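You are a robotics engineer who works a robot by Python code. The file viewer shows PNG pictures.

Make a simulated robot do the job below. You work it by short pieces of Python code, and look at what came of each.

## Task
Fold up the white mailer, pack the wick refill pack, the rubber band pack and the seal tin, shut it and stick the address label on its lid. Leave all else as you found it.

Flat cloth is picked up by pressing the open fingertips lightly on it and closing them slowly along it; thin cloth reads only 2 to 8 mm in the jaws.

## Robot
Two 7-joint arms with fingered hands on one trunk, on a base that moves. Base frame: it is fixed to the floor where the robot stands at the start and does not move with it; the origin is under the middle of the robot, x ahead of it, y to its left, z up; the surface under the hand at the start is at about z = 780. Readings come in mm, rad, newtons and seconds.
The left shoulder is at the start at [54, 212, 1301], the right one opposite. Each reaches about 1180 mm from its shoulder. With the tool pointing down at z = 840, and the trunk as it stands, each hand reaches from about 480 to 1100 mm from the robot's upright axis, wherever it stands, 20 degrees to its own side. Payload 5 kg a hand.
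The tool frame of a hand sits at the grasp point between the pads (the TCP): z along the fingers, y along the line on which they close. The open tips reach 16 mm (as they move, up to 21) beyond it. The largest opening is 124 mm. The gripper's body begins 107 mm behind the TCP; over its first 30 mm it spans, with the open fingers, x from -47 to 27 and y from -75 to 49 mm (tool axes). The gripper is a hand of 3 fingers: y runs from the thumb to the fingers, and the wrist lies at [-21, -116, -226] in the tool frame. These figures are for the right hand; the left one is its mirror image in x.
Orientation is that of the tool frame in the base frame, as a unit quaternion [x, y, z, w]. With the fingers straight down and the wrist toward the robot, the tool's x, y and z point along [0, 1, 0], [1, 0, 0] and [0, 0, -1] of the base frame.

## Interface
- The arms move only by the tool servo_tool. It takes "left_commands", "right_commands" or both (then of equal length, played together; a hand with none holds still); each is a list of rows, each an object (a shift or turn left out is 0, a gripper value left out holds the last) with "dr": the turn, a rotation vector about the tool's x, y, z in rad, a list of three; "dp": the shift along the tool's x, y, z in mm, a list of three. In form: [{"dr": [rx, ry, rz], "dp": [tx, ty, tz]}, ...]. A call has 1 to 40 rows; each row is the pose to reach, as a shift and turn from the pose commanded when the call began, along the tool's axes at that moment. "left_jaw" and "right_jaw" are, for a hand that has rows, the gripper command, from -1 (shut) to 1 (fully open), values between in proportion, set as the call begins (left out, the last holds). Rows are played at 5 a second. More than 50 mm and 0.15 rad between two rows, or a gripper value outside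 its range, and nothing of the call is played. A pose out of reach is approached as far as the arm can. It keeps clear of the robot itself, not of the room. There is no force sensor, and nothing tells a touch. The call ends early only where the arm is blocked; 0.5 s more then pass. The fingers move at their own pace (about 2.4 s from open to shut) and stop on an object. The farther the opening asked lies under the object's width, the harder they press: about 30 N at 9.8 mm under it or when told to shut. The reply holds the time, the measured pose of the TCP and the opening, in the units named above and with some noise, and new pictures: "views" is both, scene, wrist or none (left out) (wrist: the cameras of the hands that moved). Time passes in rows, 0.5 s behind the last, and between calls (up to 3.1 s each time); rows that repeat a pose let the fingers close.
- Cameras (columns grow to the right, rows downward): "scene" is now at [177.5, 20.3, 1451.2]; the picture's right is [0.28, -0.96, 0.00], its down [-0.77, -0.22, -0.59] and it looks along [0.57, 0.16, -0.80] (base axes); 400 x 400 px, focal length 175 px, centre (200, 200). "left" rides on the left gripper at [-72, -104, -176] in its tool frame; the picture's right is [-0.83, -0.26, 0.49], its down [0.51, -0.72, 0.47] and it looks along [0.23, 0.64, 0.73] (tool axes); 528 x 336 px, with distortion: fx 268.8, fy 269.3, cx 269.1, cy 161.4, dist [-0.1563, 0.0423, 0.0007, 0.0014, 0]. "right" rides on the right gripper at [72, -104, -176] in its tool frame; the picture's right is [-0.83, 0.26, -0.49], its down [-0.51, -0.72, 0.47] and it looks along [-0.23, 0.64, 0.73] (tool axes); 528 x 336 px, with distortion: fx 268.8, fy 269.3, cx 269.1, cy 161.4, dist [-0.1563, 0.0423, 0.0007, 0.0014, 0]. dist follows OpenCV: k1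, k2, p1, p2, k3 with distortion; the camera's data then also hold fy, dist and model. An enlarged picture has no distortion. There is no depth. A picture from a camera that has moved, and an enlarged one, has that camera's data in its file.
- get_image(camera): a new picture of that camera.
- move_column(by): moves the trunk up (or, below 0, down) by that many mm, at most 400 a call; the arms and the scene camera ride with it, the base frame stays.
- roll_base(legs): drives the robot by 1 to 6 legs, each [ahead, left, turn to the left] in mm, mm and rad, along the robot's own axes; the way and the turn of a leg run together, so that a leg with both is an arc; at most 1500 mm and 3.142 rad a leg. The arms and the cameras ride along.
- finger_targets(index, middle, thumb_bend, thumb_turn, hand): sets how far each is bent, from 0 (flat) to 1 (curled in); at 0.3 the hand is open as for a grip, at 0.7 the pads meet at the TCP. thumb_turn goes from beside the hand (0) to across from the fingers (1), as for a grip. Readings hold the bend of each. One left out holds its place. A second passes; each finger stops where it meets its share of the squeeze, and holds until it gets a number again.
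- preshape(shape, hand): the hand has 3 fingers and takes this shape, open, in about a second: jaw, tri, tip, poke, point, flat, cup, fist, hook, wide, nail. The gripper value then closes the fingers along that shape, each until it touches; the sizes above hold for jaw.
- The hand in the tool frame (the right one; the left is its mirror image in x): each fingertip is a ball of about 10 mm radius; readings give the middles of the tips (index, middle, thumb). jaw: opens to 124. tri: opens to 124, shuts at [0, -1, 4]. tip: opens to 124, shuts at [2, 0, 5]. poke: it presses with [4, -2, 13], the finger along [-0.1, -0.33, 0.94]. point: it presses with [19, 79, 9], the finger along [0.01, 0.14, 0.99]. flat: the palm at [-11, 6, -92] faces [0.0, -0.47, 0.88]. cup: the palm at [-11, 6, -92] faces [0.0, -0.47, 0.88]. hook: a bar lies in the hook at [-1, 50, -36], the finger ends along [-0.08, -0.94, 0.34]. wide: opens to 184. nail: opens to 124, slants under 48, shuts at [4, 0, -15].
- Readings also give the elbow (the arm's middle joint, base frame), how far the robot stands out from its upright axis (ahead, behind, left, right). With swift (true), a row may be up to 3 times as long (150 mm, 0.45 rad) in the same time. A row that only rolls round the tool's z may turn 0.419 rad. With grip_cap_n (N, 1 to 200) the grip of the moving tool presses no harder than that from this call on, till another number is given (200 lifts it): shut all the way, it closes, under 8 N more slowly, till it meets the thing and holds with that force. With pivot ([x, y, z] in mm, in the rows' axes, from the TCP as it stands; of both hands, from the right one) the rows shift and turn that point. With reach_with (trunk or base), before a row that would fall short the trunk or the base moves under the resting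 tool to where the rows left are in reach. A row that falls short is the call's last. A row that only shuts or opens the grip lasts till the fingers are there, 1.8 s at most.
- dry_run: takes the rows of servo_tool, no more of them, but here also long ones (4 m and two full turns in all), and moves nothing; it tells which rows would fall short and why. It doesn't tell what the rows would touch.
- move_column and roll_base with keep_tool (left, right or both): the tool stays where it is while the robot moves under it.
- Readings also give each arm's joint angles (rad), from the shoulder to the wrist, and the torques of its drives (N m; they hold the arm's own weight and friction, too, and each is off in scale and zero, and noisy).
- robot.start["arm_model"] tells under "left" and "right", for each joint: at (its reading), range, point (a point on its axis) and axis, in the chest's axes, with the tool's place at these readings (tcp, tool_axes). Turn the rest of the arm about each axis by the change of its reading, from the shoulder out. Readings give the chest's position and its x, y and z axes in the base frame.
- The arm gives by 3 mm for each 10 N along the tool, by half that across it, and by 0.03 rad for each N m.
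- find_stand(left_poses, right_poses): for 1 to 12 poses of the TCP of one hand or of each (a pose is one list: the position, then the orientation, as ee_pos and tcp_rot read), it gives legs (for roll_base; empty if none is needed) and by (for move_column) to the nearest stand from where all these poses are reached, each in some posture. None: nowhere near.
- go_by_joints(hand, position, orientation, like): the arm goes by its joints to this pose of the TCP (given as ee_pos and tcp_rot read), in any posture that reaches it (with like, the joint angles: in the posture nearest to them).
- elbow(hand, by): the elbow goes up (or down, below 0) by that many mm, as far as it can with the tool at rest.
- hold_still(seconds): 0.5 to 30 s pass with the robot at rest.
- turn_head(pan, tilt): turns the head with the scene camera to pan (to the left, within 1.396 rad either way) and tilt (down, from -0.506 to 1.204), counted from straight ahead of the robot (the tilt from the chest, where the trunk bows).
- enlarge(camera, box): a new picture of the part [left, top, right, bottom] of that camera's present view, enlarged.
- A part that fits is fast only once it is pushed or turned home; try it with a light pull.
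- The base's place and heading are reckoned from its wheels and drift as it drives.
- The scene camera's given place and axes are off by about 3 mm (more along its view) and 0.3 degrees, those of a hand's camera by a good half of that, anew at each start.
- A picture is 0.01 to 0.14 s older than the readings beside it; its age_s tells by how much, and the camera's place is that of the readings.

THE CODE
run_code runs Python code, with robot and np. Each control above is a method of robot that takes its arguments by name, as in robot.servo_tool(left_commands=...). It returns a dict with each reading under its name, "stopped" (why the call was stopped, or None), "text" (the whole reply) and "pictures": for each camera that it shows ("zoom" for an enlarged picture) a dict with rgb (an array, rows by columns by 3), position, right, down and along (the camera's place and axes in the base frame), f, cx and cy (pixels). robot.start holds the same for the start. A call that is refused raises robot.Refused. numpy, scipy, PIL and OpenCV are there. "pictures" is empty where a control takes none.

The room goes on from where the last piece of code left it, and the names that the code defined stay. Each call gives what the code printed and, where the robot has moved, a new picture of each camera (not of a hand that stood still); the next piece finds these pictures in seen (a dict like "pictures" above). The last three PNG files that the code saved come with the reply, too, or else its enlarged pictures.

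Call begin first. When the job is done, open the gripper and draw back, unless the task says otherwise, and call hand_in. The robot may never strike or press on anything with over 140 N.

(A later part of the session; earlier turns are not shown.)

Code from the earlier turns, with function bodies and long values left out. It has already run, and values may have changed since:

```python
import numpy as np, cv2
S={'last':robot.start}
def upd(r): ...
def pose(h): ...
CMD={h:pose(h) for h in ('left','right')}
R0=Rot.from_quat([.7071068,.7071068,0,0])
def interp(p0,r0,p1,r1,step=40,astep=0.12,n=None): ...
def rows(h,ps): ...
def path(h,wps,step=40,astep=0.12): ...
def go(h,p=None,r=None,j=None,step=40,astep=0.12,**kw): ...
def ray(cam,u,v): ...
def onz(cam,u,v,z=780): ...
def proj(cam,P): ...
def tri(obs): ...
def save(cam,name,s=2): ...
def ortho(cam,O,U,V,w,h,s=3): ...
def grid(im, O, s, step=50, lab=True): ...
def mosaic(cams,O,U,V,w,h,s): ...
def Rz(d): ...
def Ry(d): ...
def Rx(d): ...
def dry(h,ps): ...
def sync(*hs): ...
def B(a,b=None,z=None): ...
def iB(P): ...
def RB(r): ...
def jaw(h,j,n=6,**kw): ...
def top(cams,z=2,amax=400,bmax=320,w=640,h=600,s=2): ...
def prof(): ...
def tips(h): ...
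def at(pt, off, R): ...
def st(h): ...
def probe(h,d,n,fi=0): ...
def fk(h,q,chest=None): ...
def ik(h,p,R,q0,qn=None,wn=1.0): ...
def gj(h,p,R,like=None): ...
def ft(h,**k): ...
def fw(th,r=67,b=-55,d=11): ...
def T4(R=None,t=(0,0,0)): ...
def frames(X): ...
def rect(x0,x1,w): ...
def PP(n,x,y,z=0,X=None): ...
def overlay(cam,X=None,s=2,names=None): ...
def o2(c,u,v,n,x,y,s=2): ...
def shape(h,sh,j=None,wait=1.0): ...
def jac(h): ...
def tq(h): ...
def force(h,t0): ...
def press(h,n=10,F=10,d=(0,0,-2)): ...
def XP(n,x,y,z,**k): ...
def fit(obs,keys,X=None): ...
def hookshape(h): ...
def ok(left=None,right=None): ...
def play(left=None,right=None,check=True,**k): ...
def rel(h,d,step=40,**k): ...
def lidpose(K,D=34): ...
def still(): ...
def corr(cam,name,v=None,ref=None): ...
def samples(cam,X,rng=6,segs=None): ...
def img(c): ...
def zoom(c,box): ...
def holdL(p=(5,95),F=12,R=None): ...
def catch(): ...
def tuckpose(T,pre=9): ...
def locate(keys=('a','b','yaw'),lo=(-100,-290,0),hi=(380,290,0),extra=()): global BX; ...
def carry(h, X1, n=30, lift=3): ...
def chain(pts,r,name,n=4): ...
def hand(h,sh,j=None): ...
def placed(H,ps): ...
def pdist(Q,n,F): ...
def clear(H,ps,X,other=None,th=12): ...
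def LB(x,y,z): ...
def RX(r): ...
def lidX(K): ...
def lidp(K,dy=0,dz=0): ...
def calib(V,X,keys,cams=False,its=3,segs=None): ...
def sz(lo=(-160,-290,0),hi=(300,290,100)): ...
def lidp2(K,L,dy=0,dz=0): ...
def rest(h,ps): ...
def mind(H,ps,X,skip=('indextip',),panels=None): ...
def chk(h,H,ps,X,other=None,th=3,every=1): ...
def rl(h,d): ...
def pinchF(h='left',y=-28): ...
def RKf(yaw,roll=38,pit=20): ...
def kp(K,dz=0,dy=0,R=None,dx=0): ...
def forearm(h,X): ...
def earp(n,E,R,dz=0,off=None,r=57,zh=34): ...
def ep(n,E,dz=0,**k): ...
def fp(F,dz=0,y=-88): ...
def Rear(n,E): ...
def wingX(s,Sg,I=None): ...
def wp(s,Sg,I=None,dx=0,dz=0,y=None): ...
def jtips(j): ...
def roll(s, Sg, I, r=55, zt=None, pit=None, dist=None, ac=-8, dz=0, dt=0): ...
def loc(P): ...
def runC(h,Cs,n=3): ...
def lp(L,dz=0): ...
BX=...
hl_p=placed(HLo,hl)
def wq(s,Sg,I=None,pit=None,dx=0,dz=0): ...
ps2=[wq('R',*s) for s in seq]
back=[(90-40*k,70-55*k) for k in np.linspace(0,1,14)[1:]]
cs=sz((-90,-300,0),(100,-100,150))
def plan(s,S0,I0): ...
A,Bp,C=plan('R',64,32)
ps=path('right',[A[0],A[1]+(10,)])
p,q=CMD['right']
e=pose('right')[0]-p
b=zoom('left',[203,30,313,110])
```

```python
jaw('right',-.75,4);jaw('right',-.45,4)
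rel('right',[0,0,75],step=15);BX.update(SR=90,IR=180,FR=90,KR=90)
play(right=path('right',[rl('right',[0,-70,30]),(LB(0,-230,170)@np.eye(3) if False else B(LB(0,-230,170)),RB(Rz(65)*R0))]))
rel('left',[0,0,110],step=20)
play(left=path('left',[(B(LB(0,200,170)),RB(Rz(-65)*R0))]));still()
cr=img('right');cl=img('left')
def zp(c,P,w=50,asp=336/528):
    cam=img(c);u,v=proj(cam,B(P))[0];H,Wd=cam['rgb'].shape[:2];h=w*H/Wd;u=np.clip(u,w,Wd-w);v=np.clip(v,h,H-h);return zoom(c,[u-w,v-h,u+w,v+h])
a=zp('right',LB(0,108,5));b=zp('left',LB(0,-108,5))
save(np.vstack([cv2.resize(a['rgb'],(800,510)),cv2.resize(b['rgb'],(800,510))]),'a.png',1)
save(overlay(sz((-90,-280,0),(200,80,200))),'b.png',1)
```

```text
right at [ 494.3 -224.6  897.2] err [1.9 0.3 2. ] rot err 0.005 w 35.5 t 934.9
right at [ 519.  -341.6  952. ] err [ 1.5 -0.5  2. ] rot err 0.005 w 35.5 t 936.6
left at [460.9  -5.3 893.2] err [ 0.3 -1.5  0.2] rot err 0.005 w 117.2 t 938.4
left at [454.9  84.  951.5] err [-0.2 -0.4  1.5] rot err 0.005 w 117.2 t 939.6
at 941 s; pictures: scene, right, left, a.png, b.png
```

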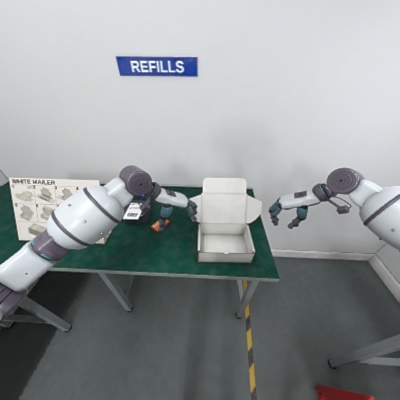

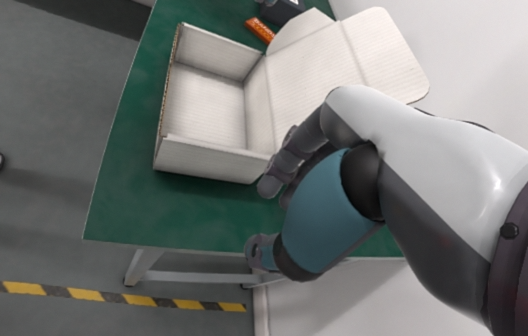

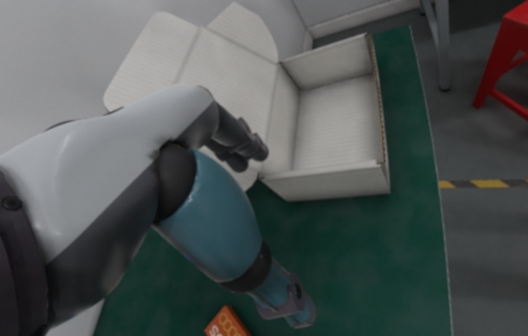

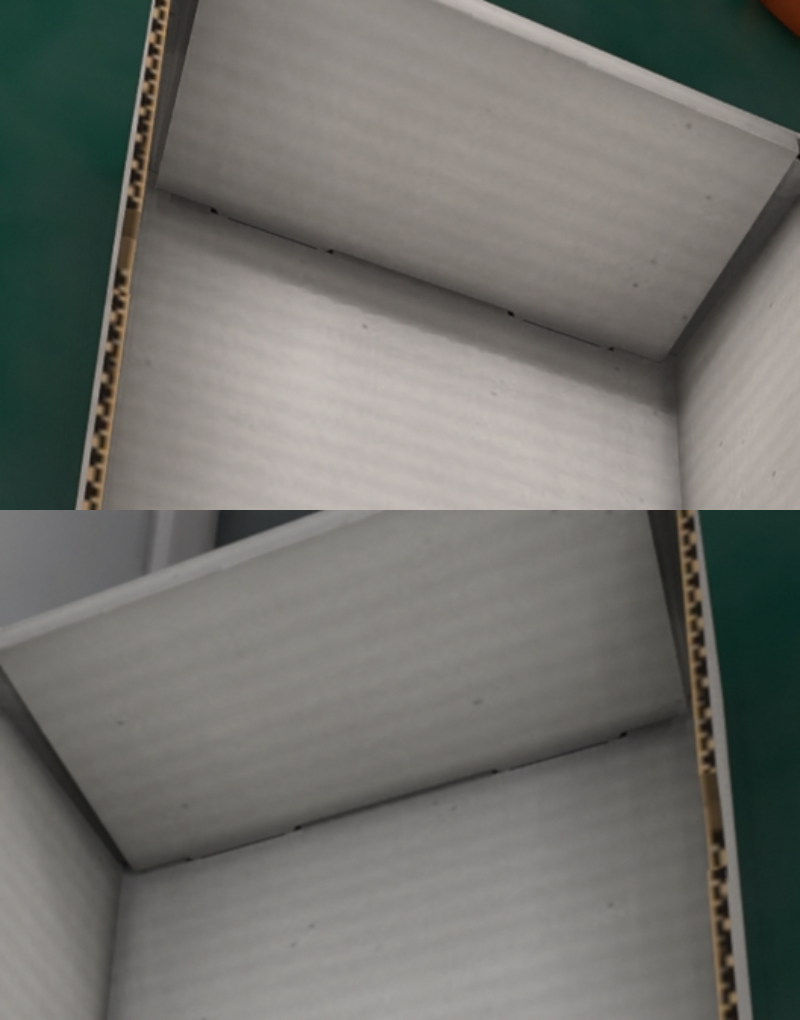

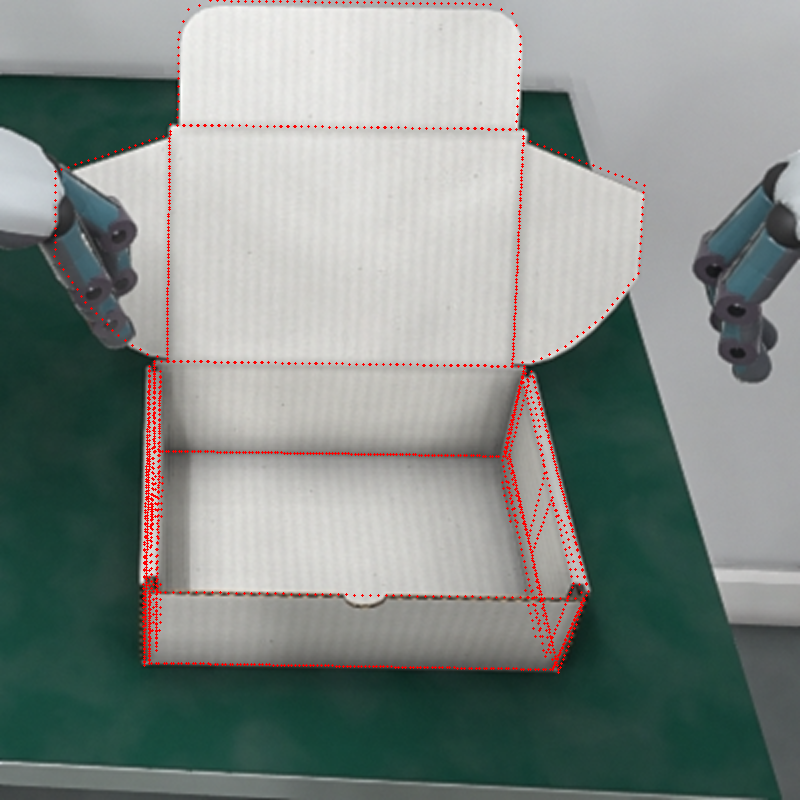

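```python
play(left=path('left',[(B(60,230,260),RB(Rz(-10)*R0)),(B(190,300,230),RB(Rz(25)*R0))]));still()
play(right=path('right',[(B(-40,-330,200),RB(Rz(30)*R0))]))
cl=img('left');save(cl,'a.png',2)
play(left=path('left',[(B(60,230,260),RB(Rz(-10)*R0)),(B(-80,130,230),RB(Rz(-30)*R0))]));still()
upd(robot.turn_head(pan=0.3,tilt=0.62))
cs=sz((100,150,0),(500,520,60));save(cs,'b.png',2)
```

```text
left at [ 596.9  306.5 1009.7] err [-0.4 -1.4 -0.3] rot err 0.005 w 117.2 t 946.4
right at [ 473.  -350.9  981.2] err [0.9 0.1 1.2] rot err 0.005 w 35.5 t 949.1
left at [ 358.    96.4 1012.6] err [-0.3 -0.1  2.6] rot err 0.002 w 117.2 t 952.1
at 954 s; pictures: scene, right, left, a.png, b.png
```

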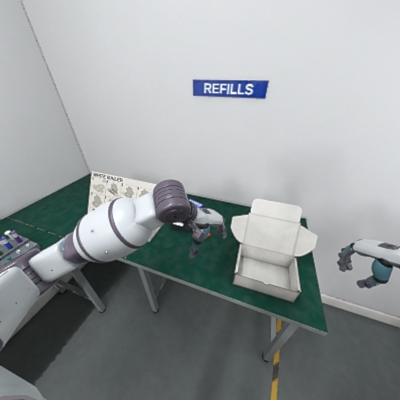

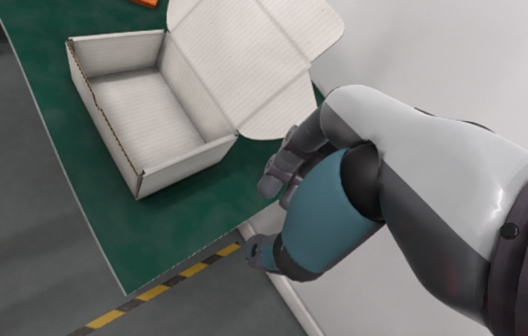

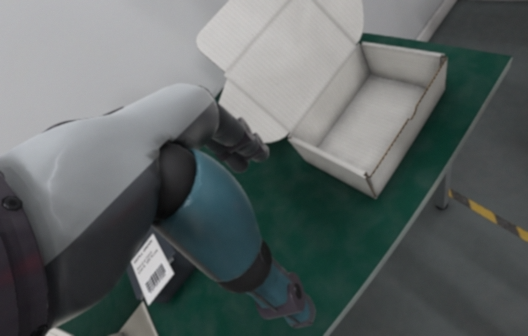

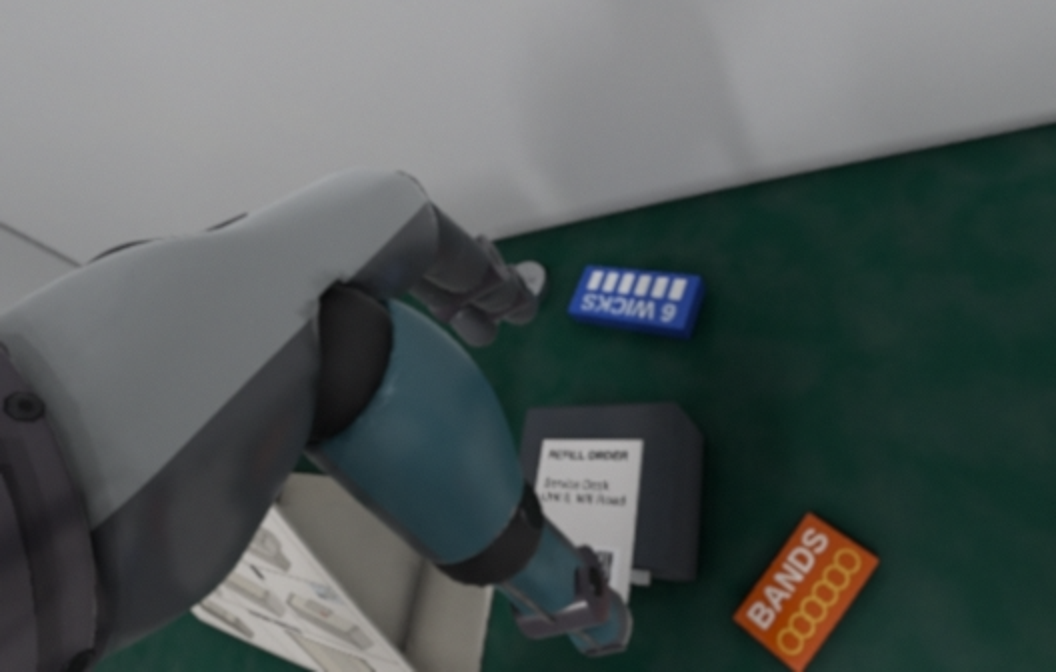

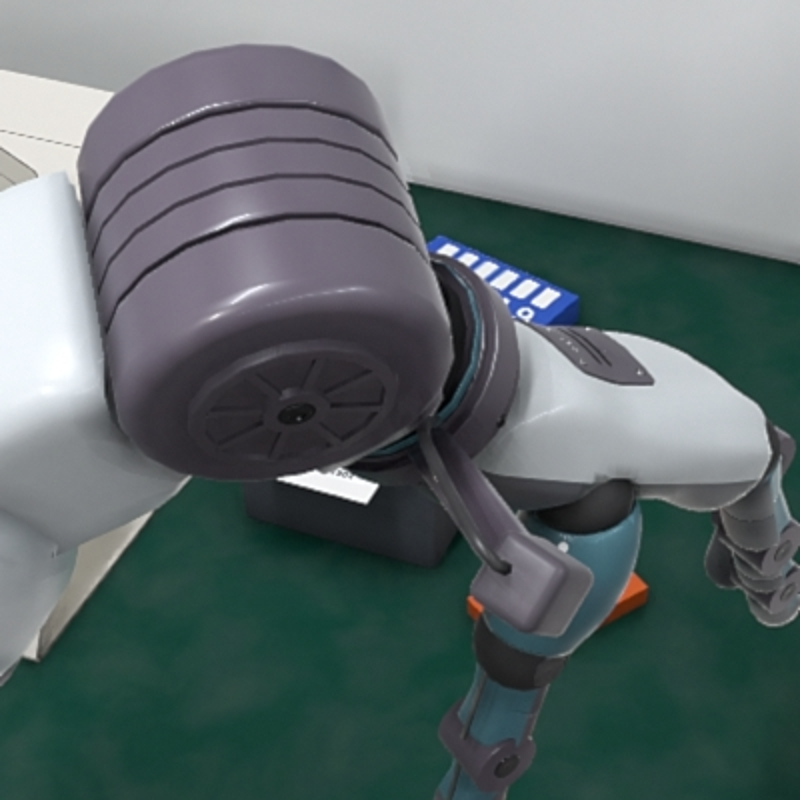

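```python
play(left=path('left',[(B(-120,350,150),RB(Rz(-20)*R0))]));still()
cs=sz((100,150,0),(500,520,60));save(cs,'b.png',2.5);cl2=img('left');save(cl2,'a.png',2)
```

```text
left at [284.3 306.5 929.8] err [ 1.  -0.6 -0.2] rot err 0.003 w 117.2 t 957.6
at 959 s; pictures: scene, left, b.png, a.png
```

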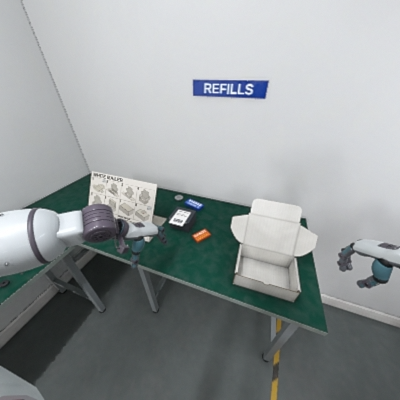

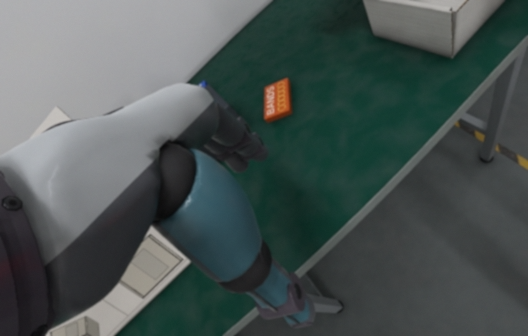

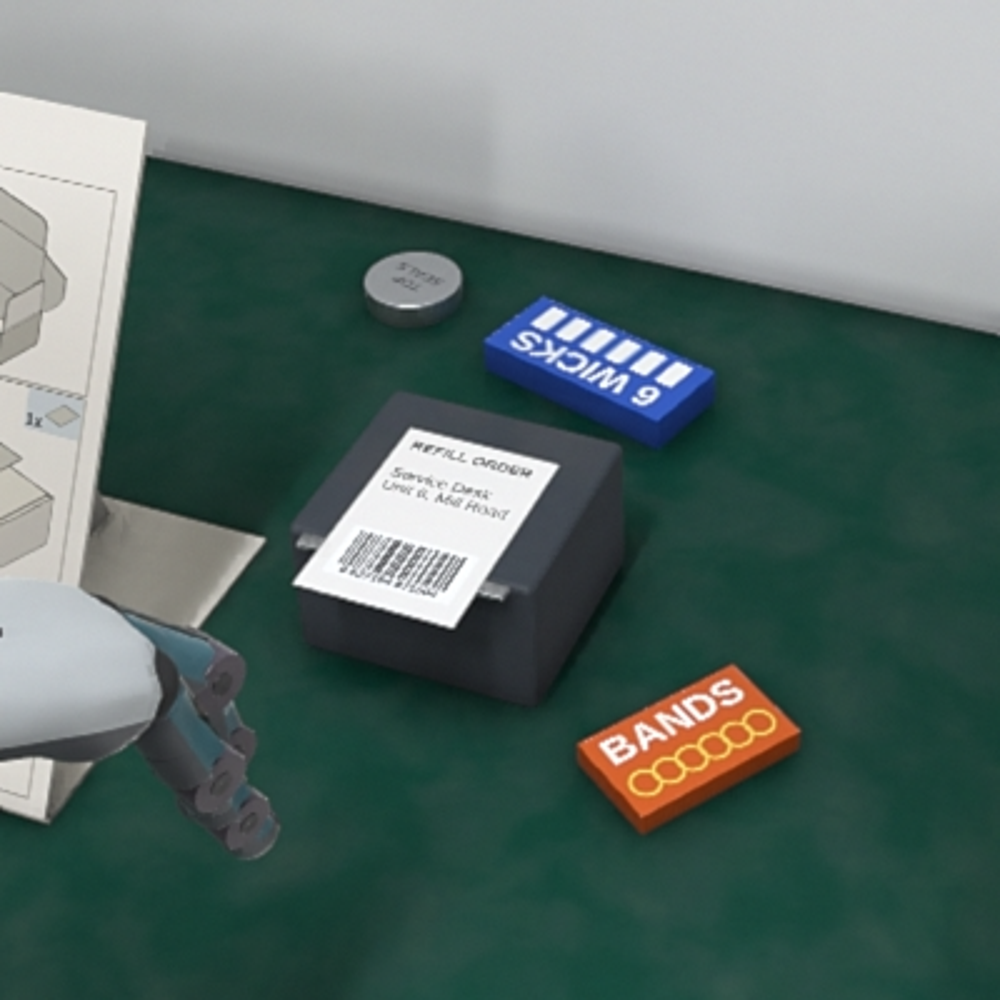

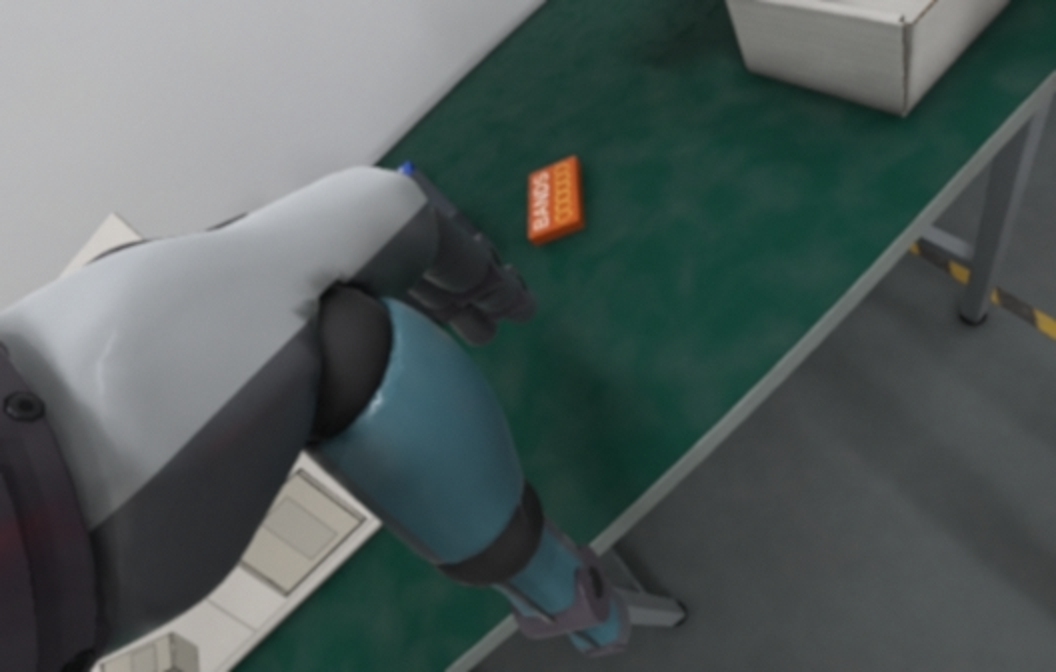

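```python
def px(c,u,v,s): return (c,(u+.5)/s-.5,(v+.5)/s-.5)
def T3(*o):
    P,e=tri(o);return iB(P).round(1).tolist(),e
def oz(c,u,v,s,z): return iB(onz(*px(c,u,v,s),780+z))
def hgt(c,top,bot,s):
    b=onz(*px(c,*bot,s),780);zs=np.arange(0,120,.25);q=proj(c,[b+[0,0,z] for z in zs]);t=np.array(px(c,*top,s)[1:]);return iB(b),zs[np.argmin(np.linalg.norm(q-t,axis=1))]
print('wick',hgt(cs,(660,421),(660,447),2.5),hgt(cs,(485,342),(487,369),2.5),hgt(cs,(715,372),(715,399),2.5))
print(T3(px(cs,544,297,2.5),px(cl,586,265,2)),T3(px(cs,715,372,2.5),px(cl,702,274,2)),T3(px(cs,660,421,2.5),px(cl,688,331,2)),T3(px(cs,485,342,2.5),px(cl,568,312,2)))
print('bands',hgt(cs,(641,816),(643,835),2.5),hgt(cs,(801,731),(800,750),2.5))
print(T3(px(cs,734,664,2.5),px(cl,808,514,2)),T3(px(cs,801,731,2.5),px(cl,877,563,2)),T3(px(cs,577,748,2.5),px(cl,735,617,2)),oz(cs,641,816,2.5,14))
print('tin',hgt(cs,(412,310),(412,328),2.5),[oz(cs,u,v,2.5,17) for u,v in((364,283),(462,278),(416,251),(411,310))])
print('label',T3(px(cs,411,428,2.5),px(cl,543,439,2)),T3(px(cs,559,463,2.5),px(cl,642,439,2)),hgt(cs,(537,592),(535,706),2.5),hgt(cs,(623,447),(625,555),2.5))
print('card',oz(cs,49,822,2.5,0),oz(cs,265,538,2.5,0),'back edge',oz(cs,150,158,2.5,0),oz(cs,990,333,2.5,0))
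```

```text
wick (array([349.5, 297.2,   0. ]), np.float64(17.5)) (array([385.3, 407.8,   0. ]), np.float64(18.5)) (array([397.2, 281.2,   0. ]), np.float64(18.25))
([432.6, 391.9, 20.4], [1.0, 1.0]) ([397.0, 281.0, 18.4], [0.4, 0.4]) ([339.2, 293.3, 26.0], [0.8, 0.8]) ([381.1, 406.7, 22.0], [0.6, 0.6])
bands (array([100.3, 226.7,   0. ]), np.float64(12.0)) (array([166.7, 175.1,   0. ]), np.float64(12.0))
([196.2, 215.4, 12.9], [1.3, 1.3]) ([165.2, 176.6, 13.1], [1.8, 1.8]) ([130.5, 266.9, 9.1], [0.2, 0.2]) [ 98.3 226.9  14. ]
tin (array([408.2, 461.7,   0. ]), np.float64(12.5)) [array([418.7, 494.2,  17. ]), array([440. , 443.3,  17. ]), array([457.5, 478.7,  17. ]), array([402.5, 458.7,  17. ])]
label ([239.5, 386.5, 76.2], [0.8, 0.8]) ([234.8, 310.7, 77.1], [0.4, 0.4]) (array([156.6, 296. ,   0. ]), np.float64(70.0)) (array([264.7, 288.7,   0. ]), np.float64(68.5))
card [ 31.5 470.2   0. ] [223.2 462.5   0. ] back edge [526.9 690.    0. ] [501.4 150.6   0. ]
at 959 s; pictures: none, as the robot has not moved
```

```python
play(left=path('left',[(B(-240,480,200),RB(Rz(10)*R0))]))
r=upd(robot.turn_head(pan=1.0,tilt=0.7));c=img('scene');save(c,'a.png',2)
print(iB(r['left_elbow']),r['robot x, y, heading'],iB(np.r_[r['robot x, y, heading'][:2],780]))
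```

```text
left at [145.  414.6 980.7] err [ 1.1 -1.4  0.7] rot err 0.009 w 117.2 t 962.2
[-636.6  671.4  711.5] [-198.2, -107.8, 0.157] [-662.2   18.3    0. ]
at 964 s; pictures: scene, left, a.png
```

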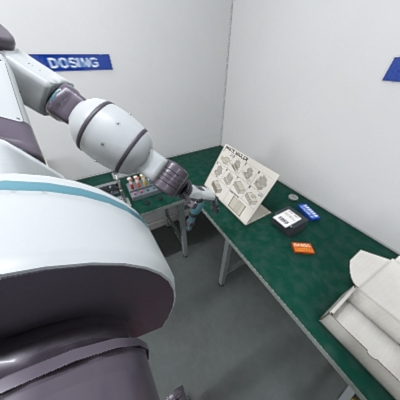

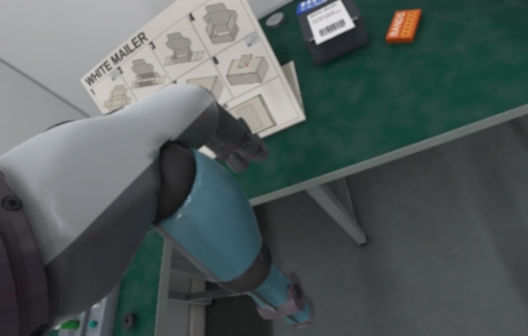

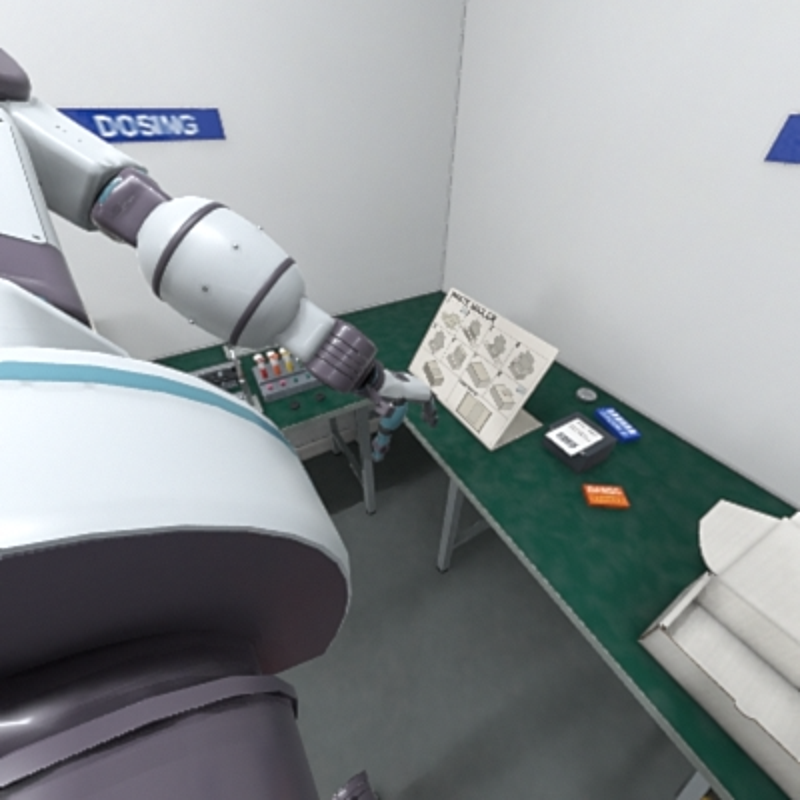

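```python
print([oz(c,u,v,2,0) for u,v in((280,428),(370,400))]);st('left');st('right')
r=upd(robot.elbow(hand='left',by=-450));print(r['left_joint angles'],iB(r['left_elbow']),pose('left')[0]-CMD['left'][0])
```

```text
[array([-412.1,  856. ,    0. ]), array([-138.7,  826.4,    0. ])]
left bend [0.31, 0.3, 0.34, 0.97] tips(tool) [[-8.2, 69.4, 3.6], [15.3, 71.7, 5.5], [-0.2, -71.9, 1.8]] 
  tips(work) [[-169.9, 482.1, 196.8], [-171.6, 505.7, 194.7], [-310.4, 465.9, 199.7]] q [0.665, 2.025, -0.92, 2.478, 0.522, -0.628, 1.531]
right bend [0.59, 0.59, 0.58, 1.0] tips(tool) [[8.3, 26.7, 4.9], [-14.9, 25.6, 5.4], [0.0, -28.4, 2.9]] 
  tips(work) [[-19.6, -309.2, 196.7], [-9.0, -329.9, 196.2], [-63.2, -343.9, 198.9]] q [0.925, 1.281, -0.665, 2.07, 1.227, -0.99, 0.161]
Traceback (most recent call last):
  File "code109", line 2, in <module>
    r=upd(robot.elbow(hand='left',by=-450));print(r['left_joint angles'],iB(r['left_elbow']),pose('left')[0]-CMD['left'][0])
          ~~~~~~~~~~~^^^^^^^^^^^^^^^^^^^^^
Refused: -450 is not a number from -400 to 400
at 964 s; pictures: none, as the robot has not moved
```

```python
play(left=path('left',[(B(-170,360,170),RB(Rz(10)*R0))]))
r=upd(robot.elbow(hand='left',by=-400));print(r['left_joint angles'],iB(r['left_elbow']),pose('left')[0]-CMD['left'][0])
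r=upd(robot.elbow(hand='left',by=-200));print(r['left_joint angles'],iB(r['left_elbow']),pose('left')[0]-CMD['left'][0])
r=upd(robot.elbow(hand='right',by=-200));print(r['right_joint angles'],iB(r['right_elbow']),pose('right')[0]-CMD['right'][0]);print(r['stands out'])
```

```text
left at [232.6 307.3 950.8] err [ 0.3 -1.6  0.8] rot err 0.010 w 117.2 t 967.1
[0.291, 0.332, 0.271, 2.475, 0.335, -1.82, 0.223] [-595.   394.4   77.7] [-0.6 -1.1  0.2]
[0.34, 0.171, 0.335, 2.477, 0.246, -1.868, 0.047] [-575.2  321.4   61.1] [-0.2 -1.6  0.4]
[0.588, 0.824, -0.037, 2.068, 1.035, -1.454, -0.072] [-496.3 -547.3  224.4] [ 1.  -0.5  0. ]
[697.0, 260.0, 423.0, 656.0]
at 974 s; pictures: scene, left
```

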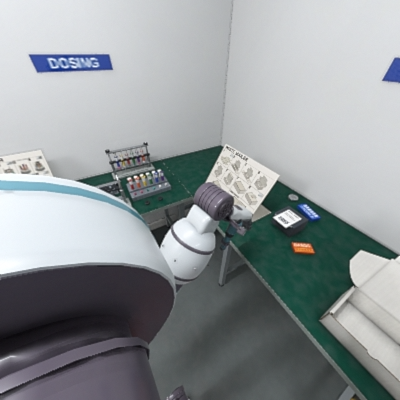

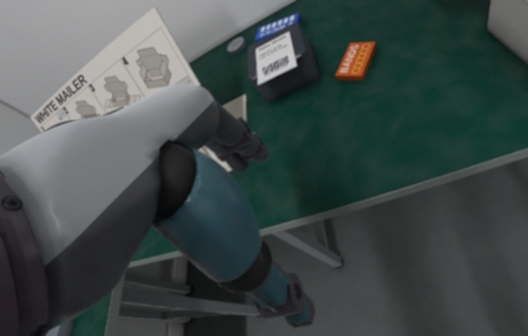

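```python
sync()
go('left',B(-175,380,250),j=-1)
r=upd(robot.roll_base(legs=[[165,200,0]],keep_tool='right'));print(r['stopped'],iB(np.r_[r['robot x, y, heading'][:2],780]),r['robot x, y, heading'],iB(pose('left')[0]),iB(pose('right')[0]),iB(r['left_elbow']))
r=upd(robot.move_column(by=-90,keep_tool='both'));print(r['stopped'],iB(pose('left')[0]),iB(pose('right')[0]),r['left_joint angles'],r['right_joint angles'])
upd(robot.turn_head(pan=0.0,tilt=0.7));still();sync()
cs=sz((100,150,0),(500,520,60));save(cs,'b.png',2.5);cb=sz((-90,-280,0),(200,80,200));save(overlay(cb),'a.png',1)
```

```text
left at [ 226.8  328.7 1030.7] err [2.6 0.9 0.7] rot err 0.000 w 91.1 t 977.6
None [-490.7  217.3    0. ] [-61.1, 116.3, 0.158] [ -8.3 578.  250.8] [ -42.5 -331.2  200.3] [-360.8  644.7  110.2]
None [ -7.5 578.9 249.9] [ -42.3 -331.1  200.5] [0.447, 0.461, 0.33, 2.51, 0.506, -2.011, 0.307] [-0.005, 0.829, 0.717, 2.089, 1.344, -1.504, -0.478]
at 987 s; pictures: scene, right, left, b.png, a.png
```

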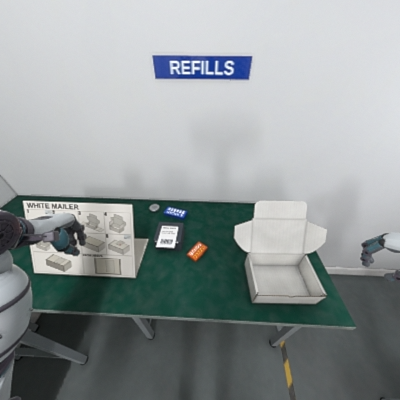

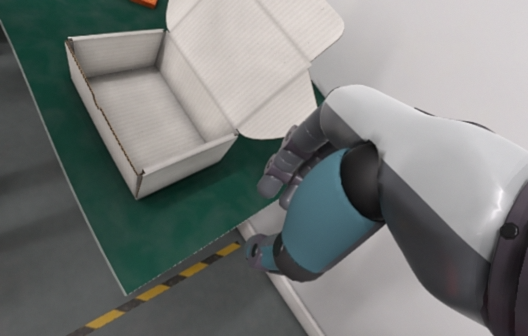

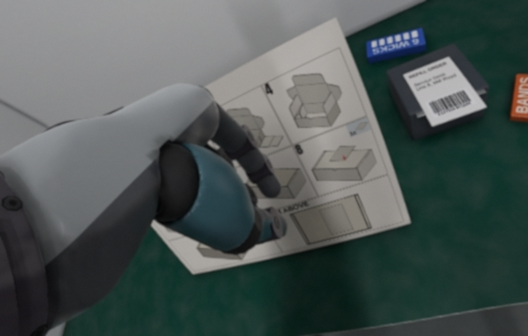

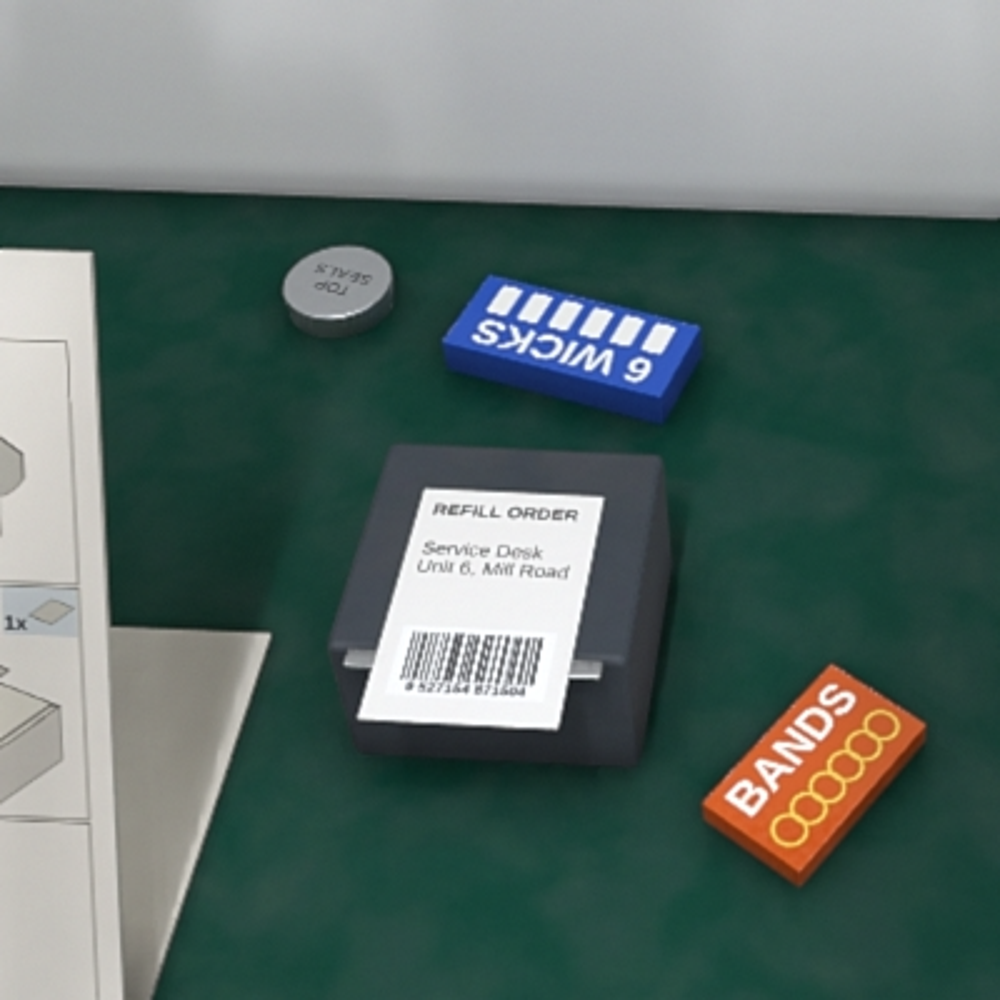

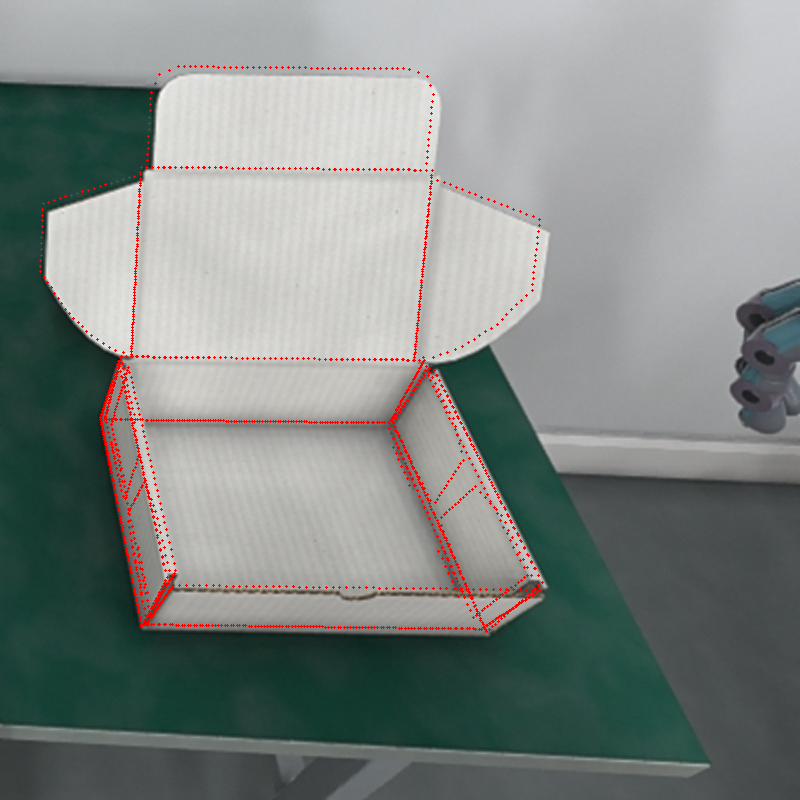

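```python
BX=fit([o2(cb,143,629,'base',-74.5,116.5),o2(cb,490,634,'base',-74.5,-116.5),o2(cb,544,599,'F',78.5,112.5),o2(cb,433,173,'L',144.5,-105),o2(cb,143,170,'L',144.5,105),o2(cb,550,233,'DR',69,115),o2(cb,49,212,'DL',69,-115),o2(cb,391,423,'base',74.5,-111)],['a','b','yaw','F','L','DR','DL'])
def rectof(c,pts,s,z):
    P=np.array([oz(c,u,v,s,z) for u,v in pts])[:,:2];e1=(P[1]-P[0]+P[2]-P[3])/2;e2=(P[3]-P[0]+P[2]-P[1])/2
    print(P.mean(0),np.linalg.norm(e1).round(1),np.linalg.norm(e2).round(1),np.degrees(np.arctan2(e1[1],e1[0])).round(1),np.degrees(np.arctan2(e2[1],e2[0])).round(1));return P
print(hgt(cs,(661,398),(661,423),2.5),hgt(cs,(799,873),(799,888),2.5),hgt(cs,(330,319),(331,338),2.5),hgt(cs,(626,660),(637,764),2.5))
Pw=rectof(cs,[(661,398),(700,325),(489,275),(443,341)],2.5,18)
Pb=rectof(cs,[(799,873),(703,804),(833,664),(926,724)],2.5,12)
Pl=rectof(cs,[(559,729),(605,495),(424,488),(358,719)],2.5,72)
print([oz(cs,u,v,2.5,13) for u,v in((283,287),(394,277),(345,246),(330,319))])
OBS=[('disp',np.array([150,286,0]),np.array([270,414,74])),('card',np.array([25,458,0]),np.array([230,900,275])),('wall',np.array([505,-900,0]),np.array([900,900,900]))]
def obs(H,ps,th=15,skip=()):
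    out={}
    for i,p in enumerate(ps):
        Q,r,N=placed(H,p)
        for n,lo,hi in OBS:
            if n in skip: continue
            d=np.linalg.norm(np.maximum(0,np.maximum(lo-Q,Q-hi)),axis=1)-r
            if d.min()<th and d.min()<out.get(n,(99,))[0]:out[n]=(round(d.min()),i,str(N[d.argmin()]))
    if out:print('OBS',out)
jaw('right',.15,6)
Rw=Rz(-18.6)*R0;cw=np.r_[Pw.mean(0),0]
ps=path('right',[(B(-60,-150,230),RB(Rz(15)*R0)),(B(30,200,220),RB(Rz(10)*R0)),at(cw+[0,0,130],[-3,0,0],Rw),at(cw+[0,0,50],[-3,0,0],Rw)])
H=hand('right','jaw',.15);chk('right',H,ps,BX,th=20);obs(H,ps);print(ok(right=ps))
```

```text
{'a': 7.3, 'b': -98.4, 'yaw': -0.9, 'F': 84.4, 'L': -27.7, 'DR': 40.0, 'DL': 7.8} res [-0.6 -0.1  0.1 -0.4  0.8 -0.4  1.2 -0.1 -0.1 -0.1 -0.8 -0.3 -0.1  0.1 -0.7  1.4]
(array([345.5, 296.5,   0. ]), np.float64(17.5)) (array([ 97.4, 226. ,   0. ]), np.float64(11.0)) (array([405. , 469.2,   0. ]), np.float64(13.0)) (array([153.6, 293.7,   0. ]), np.float64(70.75))
[389.5 342.8] 52.2 117.4 -18.2 71.0
[145.7 219.2] 49.0 85.1 52.0 -37.6
[181.2 350.7] 115.4 76.8 -3.4 86.8
[array([429.3, 496.5,  13. ]), array([436.9, 440.5,  13. ]), array([461.2, 470.6,  13. ]), array([405.5, 467.6,  13. ])]
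right hand would fall short: row 5, 6, 7, 8, 9, 10, 11, 12, 13, 14, 15, 16 (row 5: joint 4 at its end (1 is at the shoulder); short by 4.0 mm and 0.0 rad; another posture of the arm reaches the last pose; with reach_with the robot looks for a place from which the rows are in reach)
right fingertips at the last pose, as now bent (base frame): [[835.0, 385.0, 825.0], [831.0, 362.0, 825.0], [744.0, 391.0, 827.0]]
False
at 990 s; pictures: scene, right, left
```

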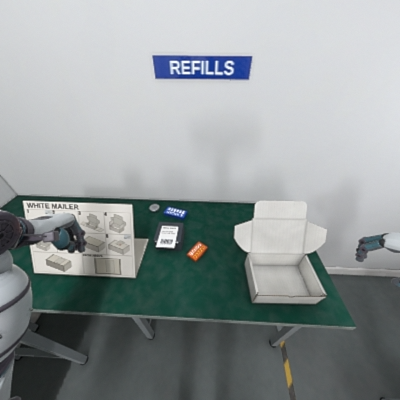

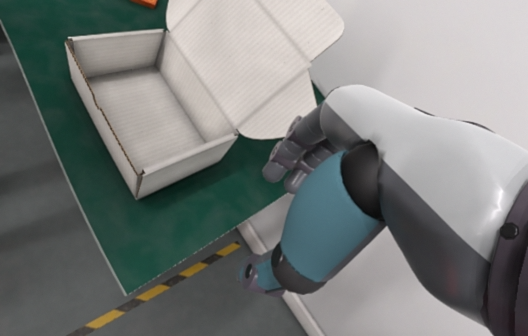

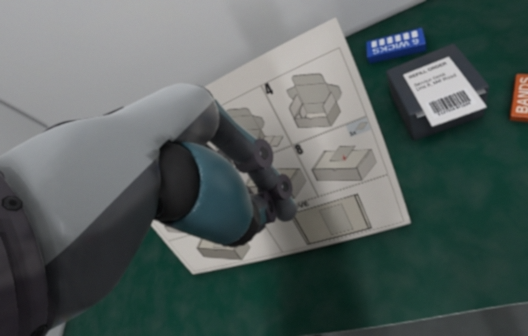

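```python
BX.update(DR=30,DL=3,L=-28)
def via(): return [(B(5,-200,150),RB(Rz(80)*R0)),(B(10,130,160),RB(Rz(70)*R0))]
ps=path('right',via()+[(B(170,290,170),RB(Rz(30)*R0)),at(cw+[0,0,130],[-3,0,0],Rw),at(cw+[0,0,50],[-3,0,0],Rw)])
chk('right',H,ps,BX,th=20);obs(H,ps)
play(right=ps);still();st('right');print(forearm('right',BX))
cr=img('right');im=cv2.resize(cr['rgb'],None,fx=2,fy=2)
for q in proj(cr,[B(*p,18) for p in Pw]): cv2.circle(im,tuple(int(x) for x in (q+.5)*2),3,(255,0,0),-1)
save(im,'a.png',1)
```

```text
right at [788.8 385.  830.9] err [ 1.  -0.3  0.9] rot err 0.003 w 68.6 t 997.3
right bend [0.47, 0.47, 0.49, 1.0] tips(tool) [[7.9, 45.2, 5.3], [-15.0, 45.1, 4.5], [0.5, -45.7, 3.7]] 
  tips(work) [[436.5, 337.7, 45.1], [429.1, 316.0, 45.9], [348.0, 359.8, 46.7]] q [1.344, -0.021, -1.089, 1.016, 0.223, -1.384, 1.232]
('DL', 78)
at 998 s; pictures: scene, right, a.png
```

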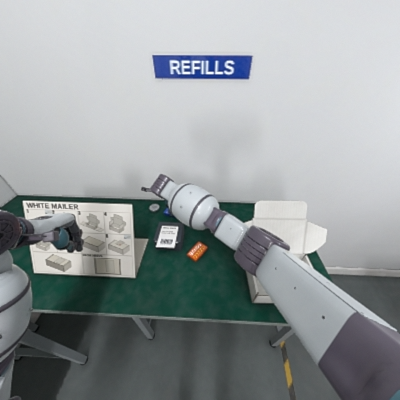

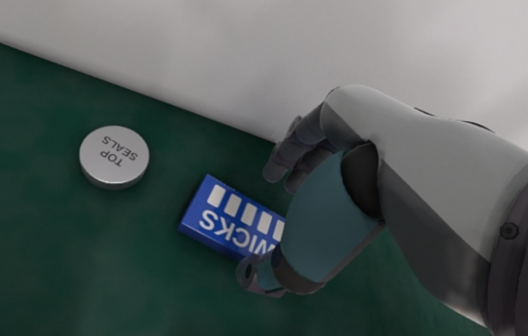

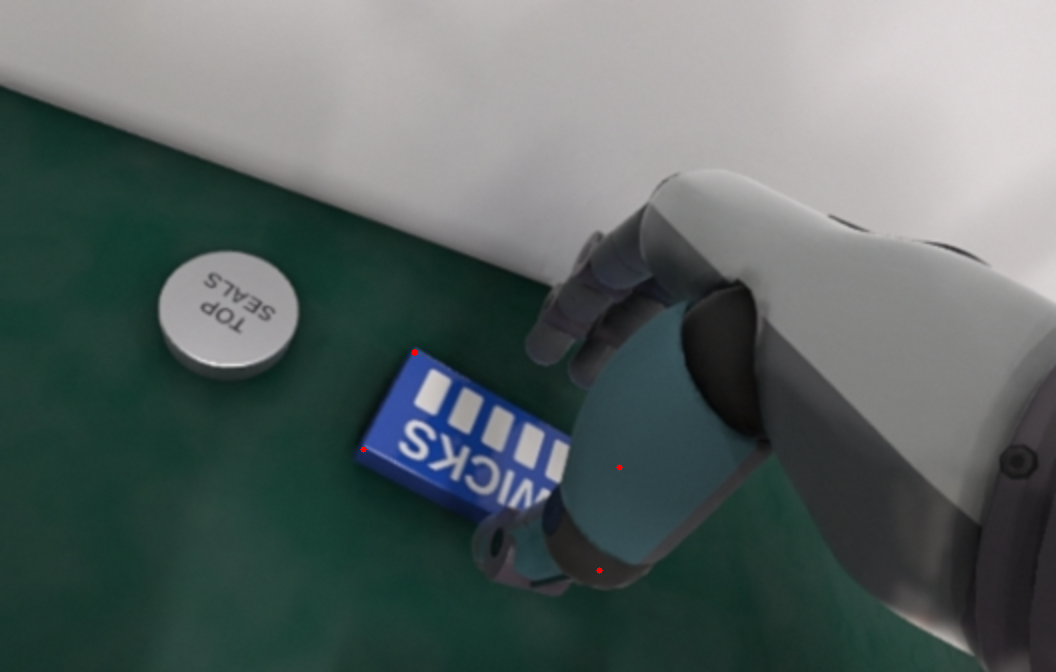

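```python
Pt=np.array([oz(cr,u,v,2,13) for u,v in((159,307),(298,309),(228,251),(229,366))]);print(Pt,Pt.mean(0),hgt(cr,(229,366),(231,381),2))
go('right',*at(cw+[0,0,18],[-3,0,0],Rw),step=10)
jaw('right',-1,10,grip_cap_n=12);print(S['last']['right_gripper_width']);st('right')
rel('right',[0,0,40],step=8);print(S['last']['right_gripper_width'])
save(img('right'),'a.png',2)
```

```text
[[427.1 496.5  13. ]
 [442.6 443.6  13. ]
 [462.1 479.2  13. ]
 [409.2 464.   13. ]] [435.3 470.8  13. ] (array([408.6, 462.5,   0. ]), np.float64(15.0))
right at [788.7 383.2 797.8] err [ 0.9 -2.1 -0.2] rot err 0.002 w 68.6 t 1001.2
45.5
right bend [0.56, 0.56, 0.55, 1.0] tips(tool) [[8.7, 31.0, 5.1], [-16.1, 31.7, 5.4], [0.0, -34.6, 3.6]] 
  tips(work) [[423.1, 341.8, 12.7], [415.8, 318.1, 12.4], [358.2, 354.6, 14.2]] q [1.342, -0.026, -1.143, 0.962, 0.241, -1.325, 1.269]
right at [789.6 383.8 837.2] err [ 1.8 -1.5 -0.8] rot err 0.002 w 45.5 t 1005.8
45.5
at 1006 s; pictures: scene, right, a.png
```

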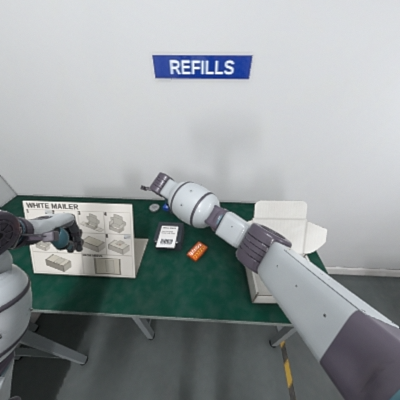

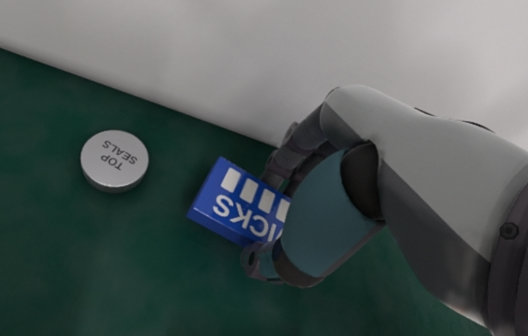

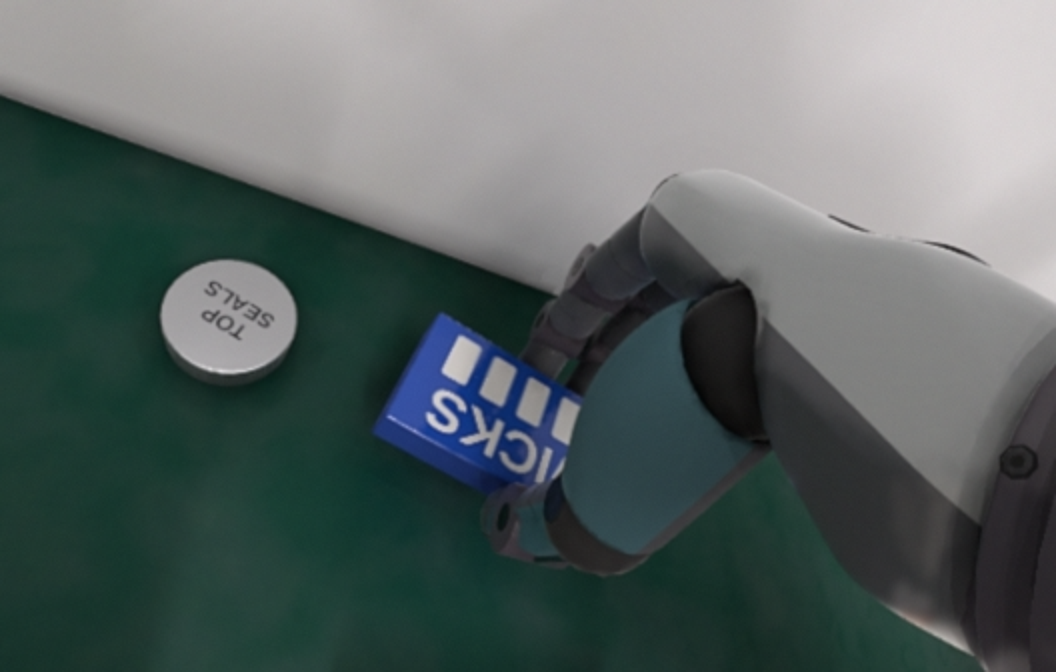

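```python
H=hand('right','jaw',-.2)
Rp=RX(Rz(90)*R0)
tp=LB(7,20,0)
ps=path('right',[at(cw+[0,0,150],[-3,0,0],Rw),(B(150,270,170),RB(Rz(30)*R0)),(B(5,130,160),RB(Rz(75)*R0)),at(tp+[0,0,130],[-3,0,0],Rp),at(tp+[0,0,105],[-3,0,0],Rp)],35)
chk('right',H,ps,BX,th=15);obs(H,ps);print(clear(hand('right','jaw',-.05),at(tp+[0,0,20],[-3,0,0],Rp),BX,th=15))
play(right=ps);print(S['last']['right_gripper_width']);still()
cr=img('right');save(overlay(cr),'a.png',1);save(sz((-90,-230,0),(100,30,130)),'b.png',2)
```

```text
middletip/base:3 indextip/base:3 thumbtip/base:4 middletip/table:5 indextip/table:5 thumbtip/table:6 middle/IL:10 middle/KL:14 middle/PL:14
right at [482.  -95.9 883.7] err [-0.5 -1.4 -1.3] rot err 0.003 w 43.5 t 1013.5
43.5
at 1015 s; pictures: scene, right, a.png, b.png
```

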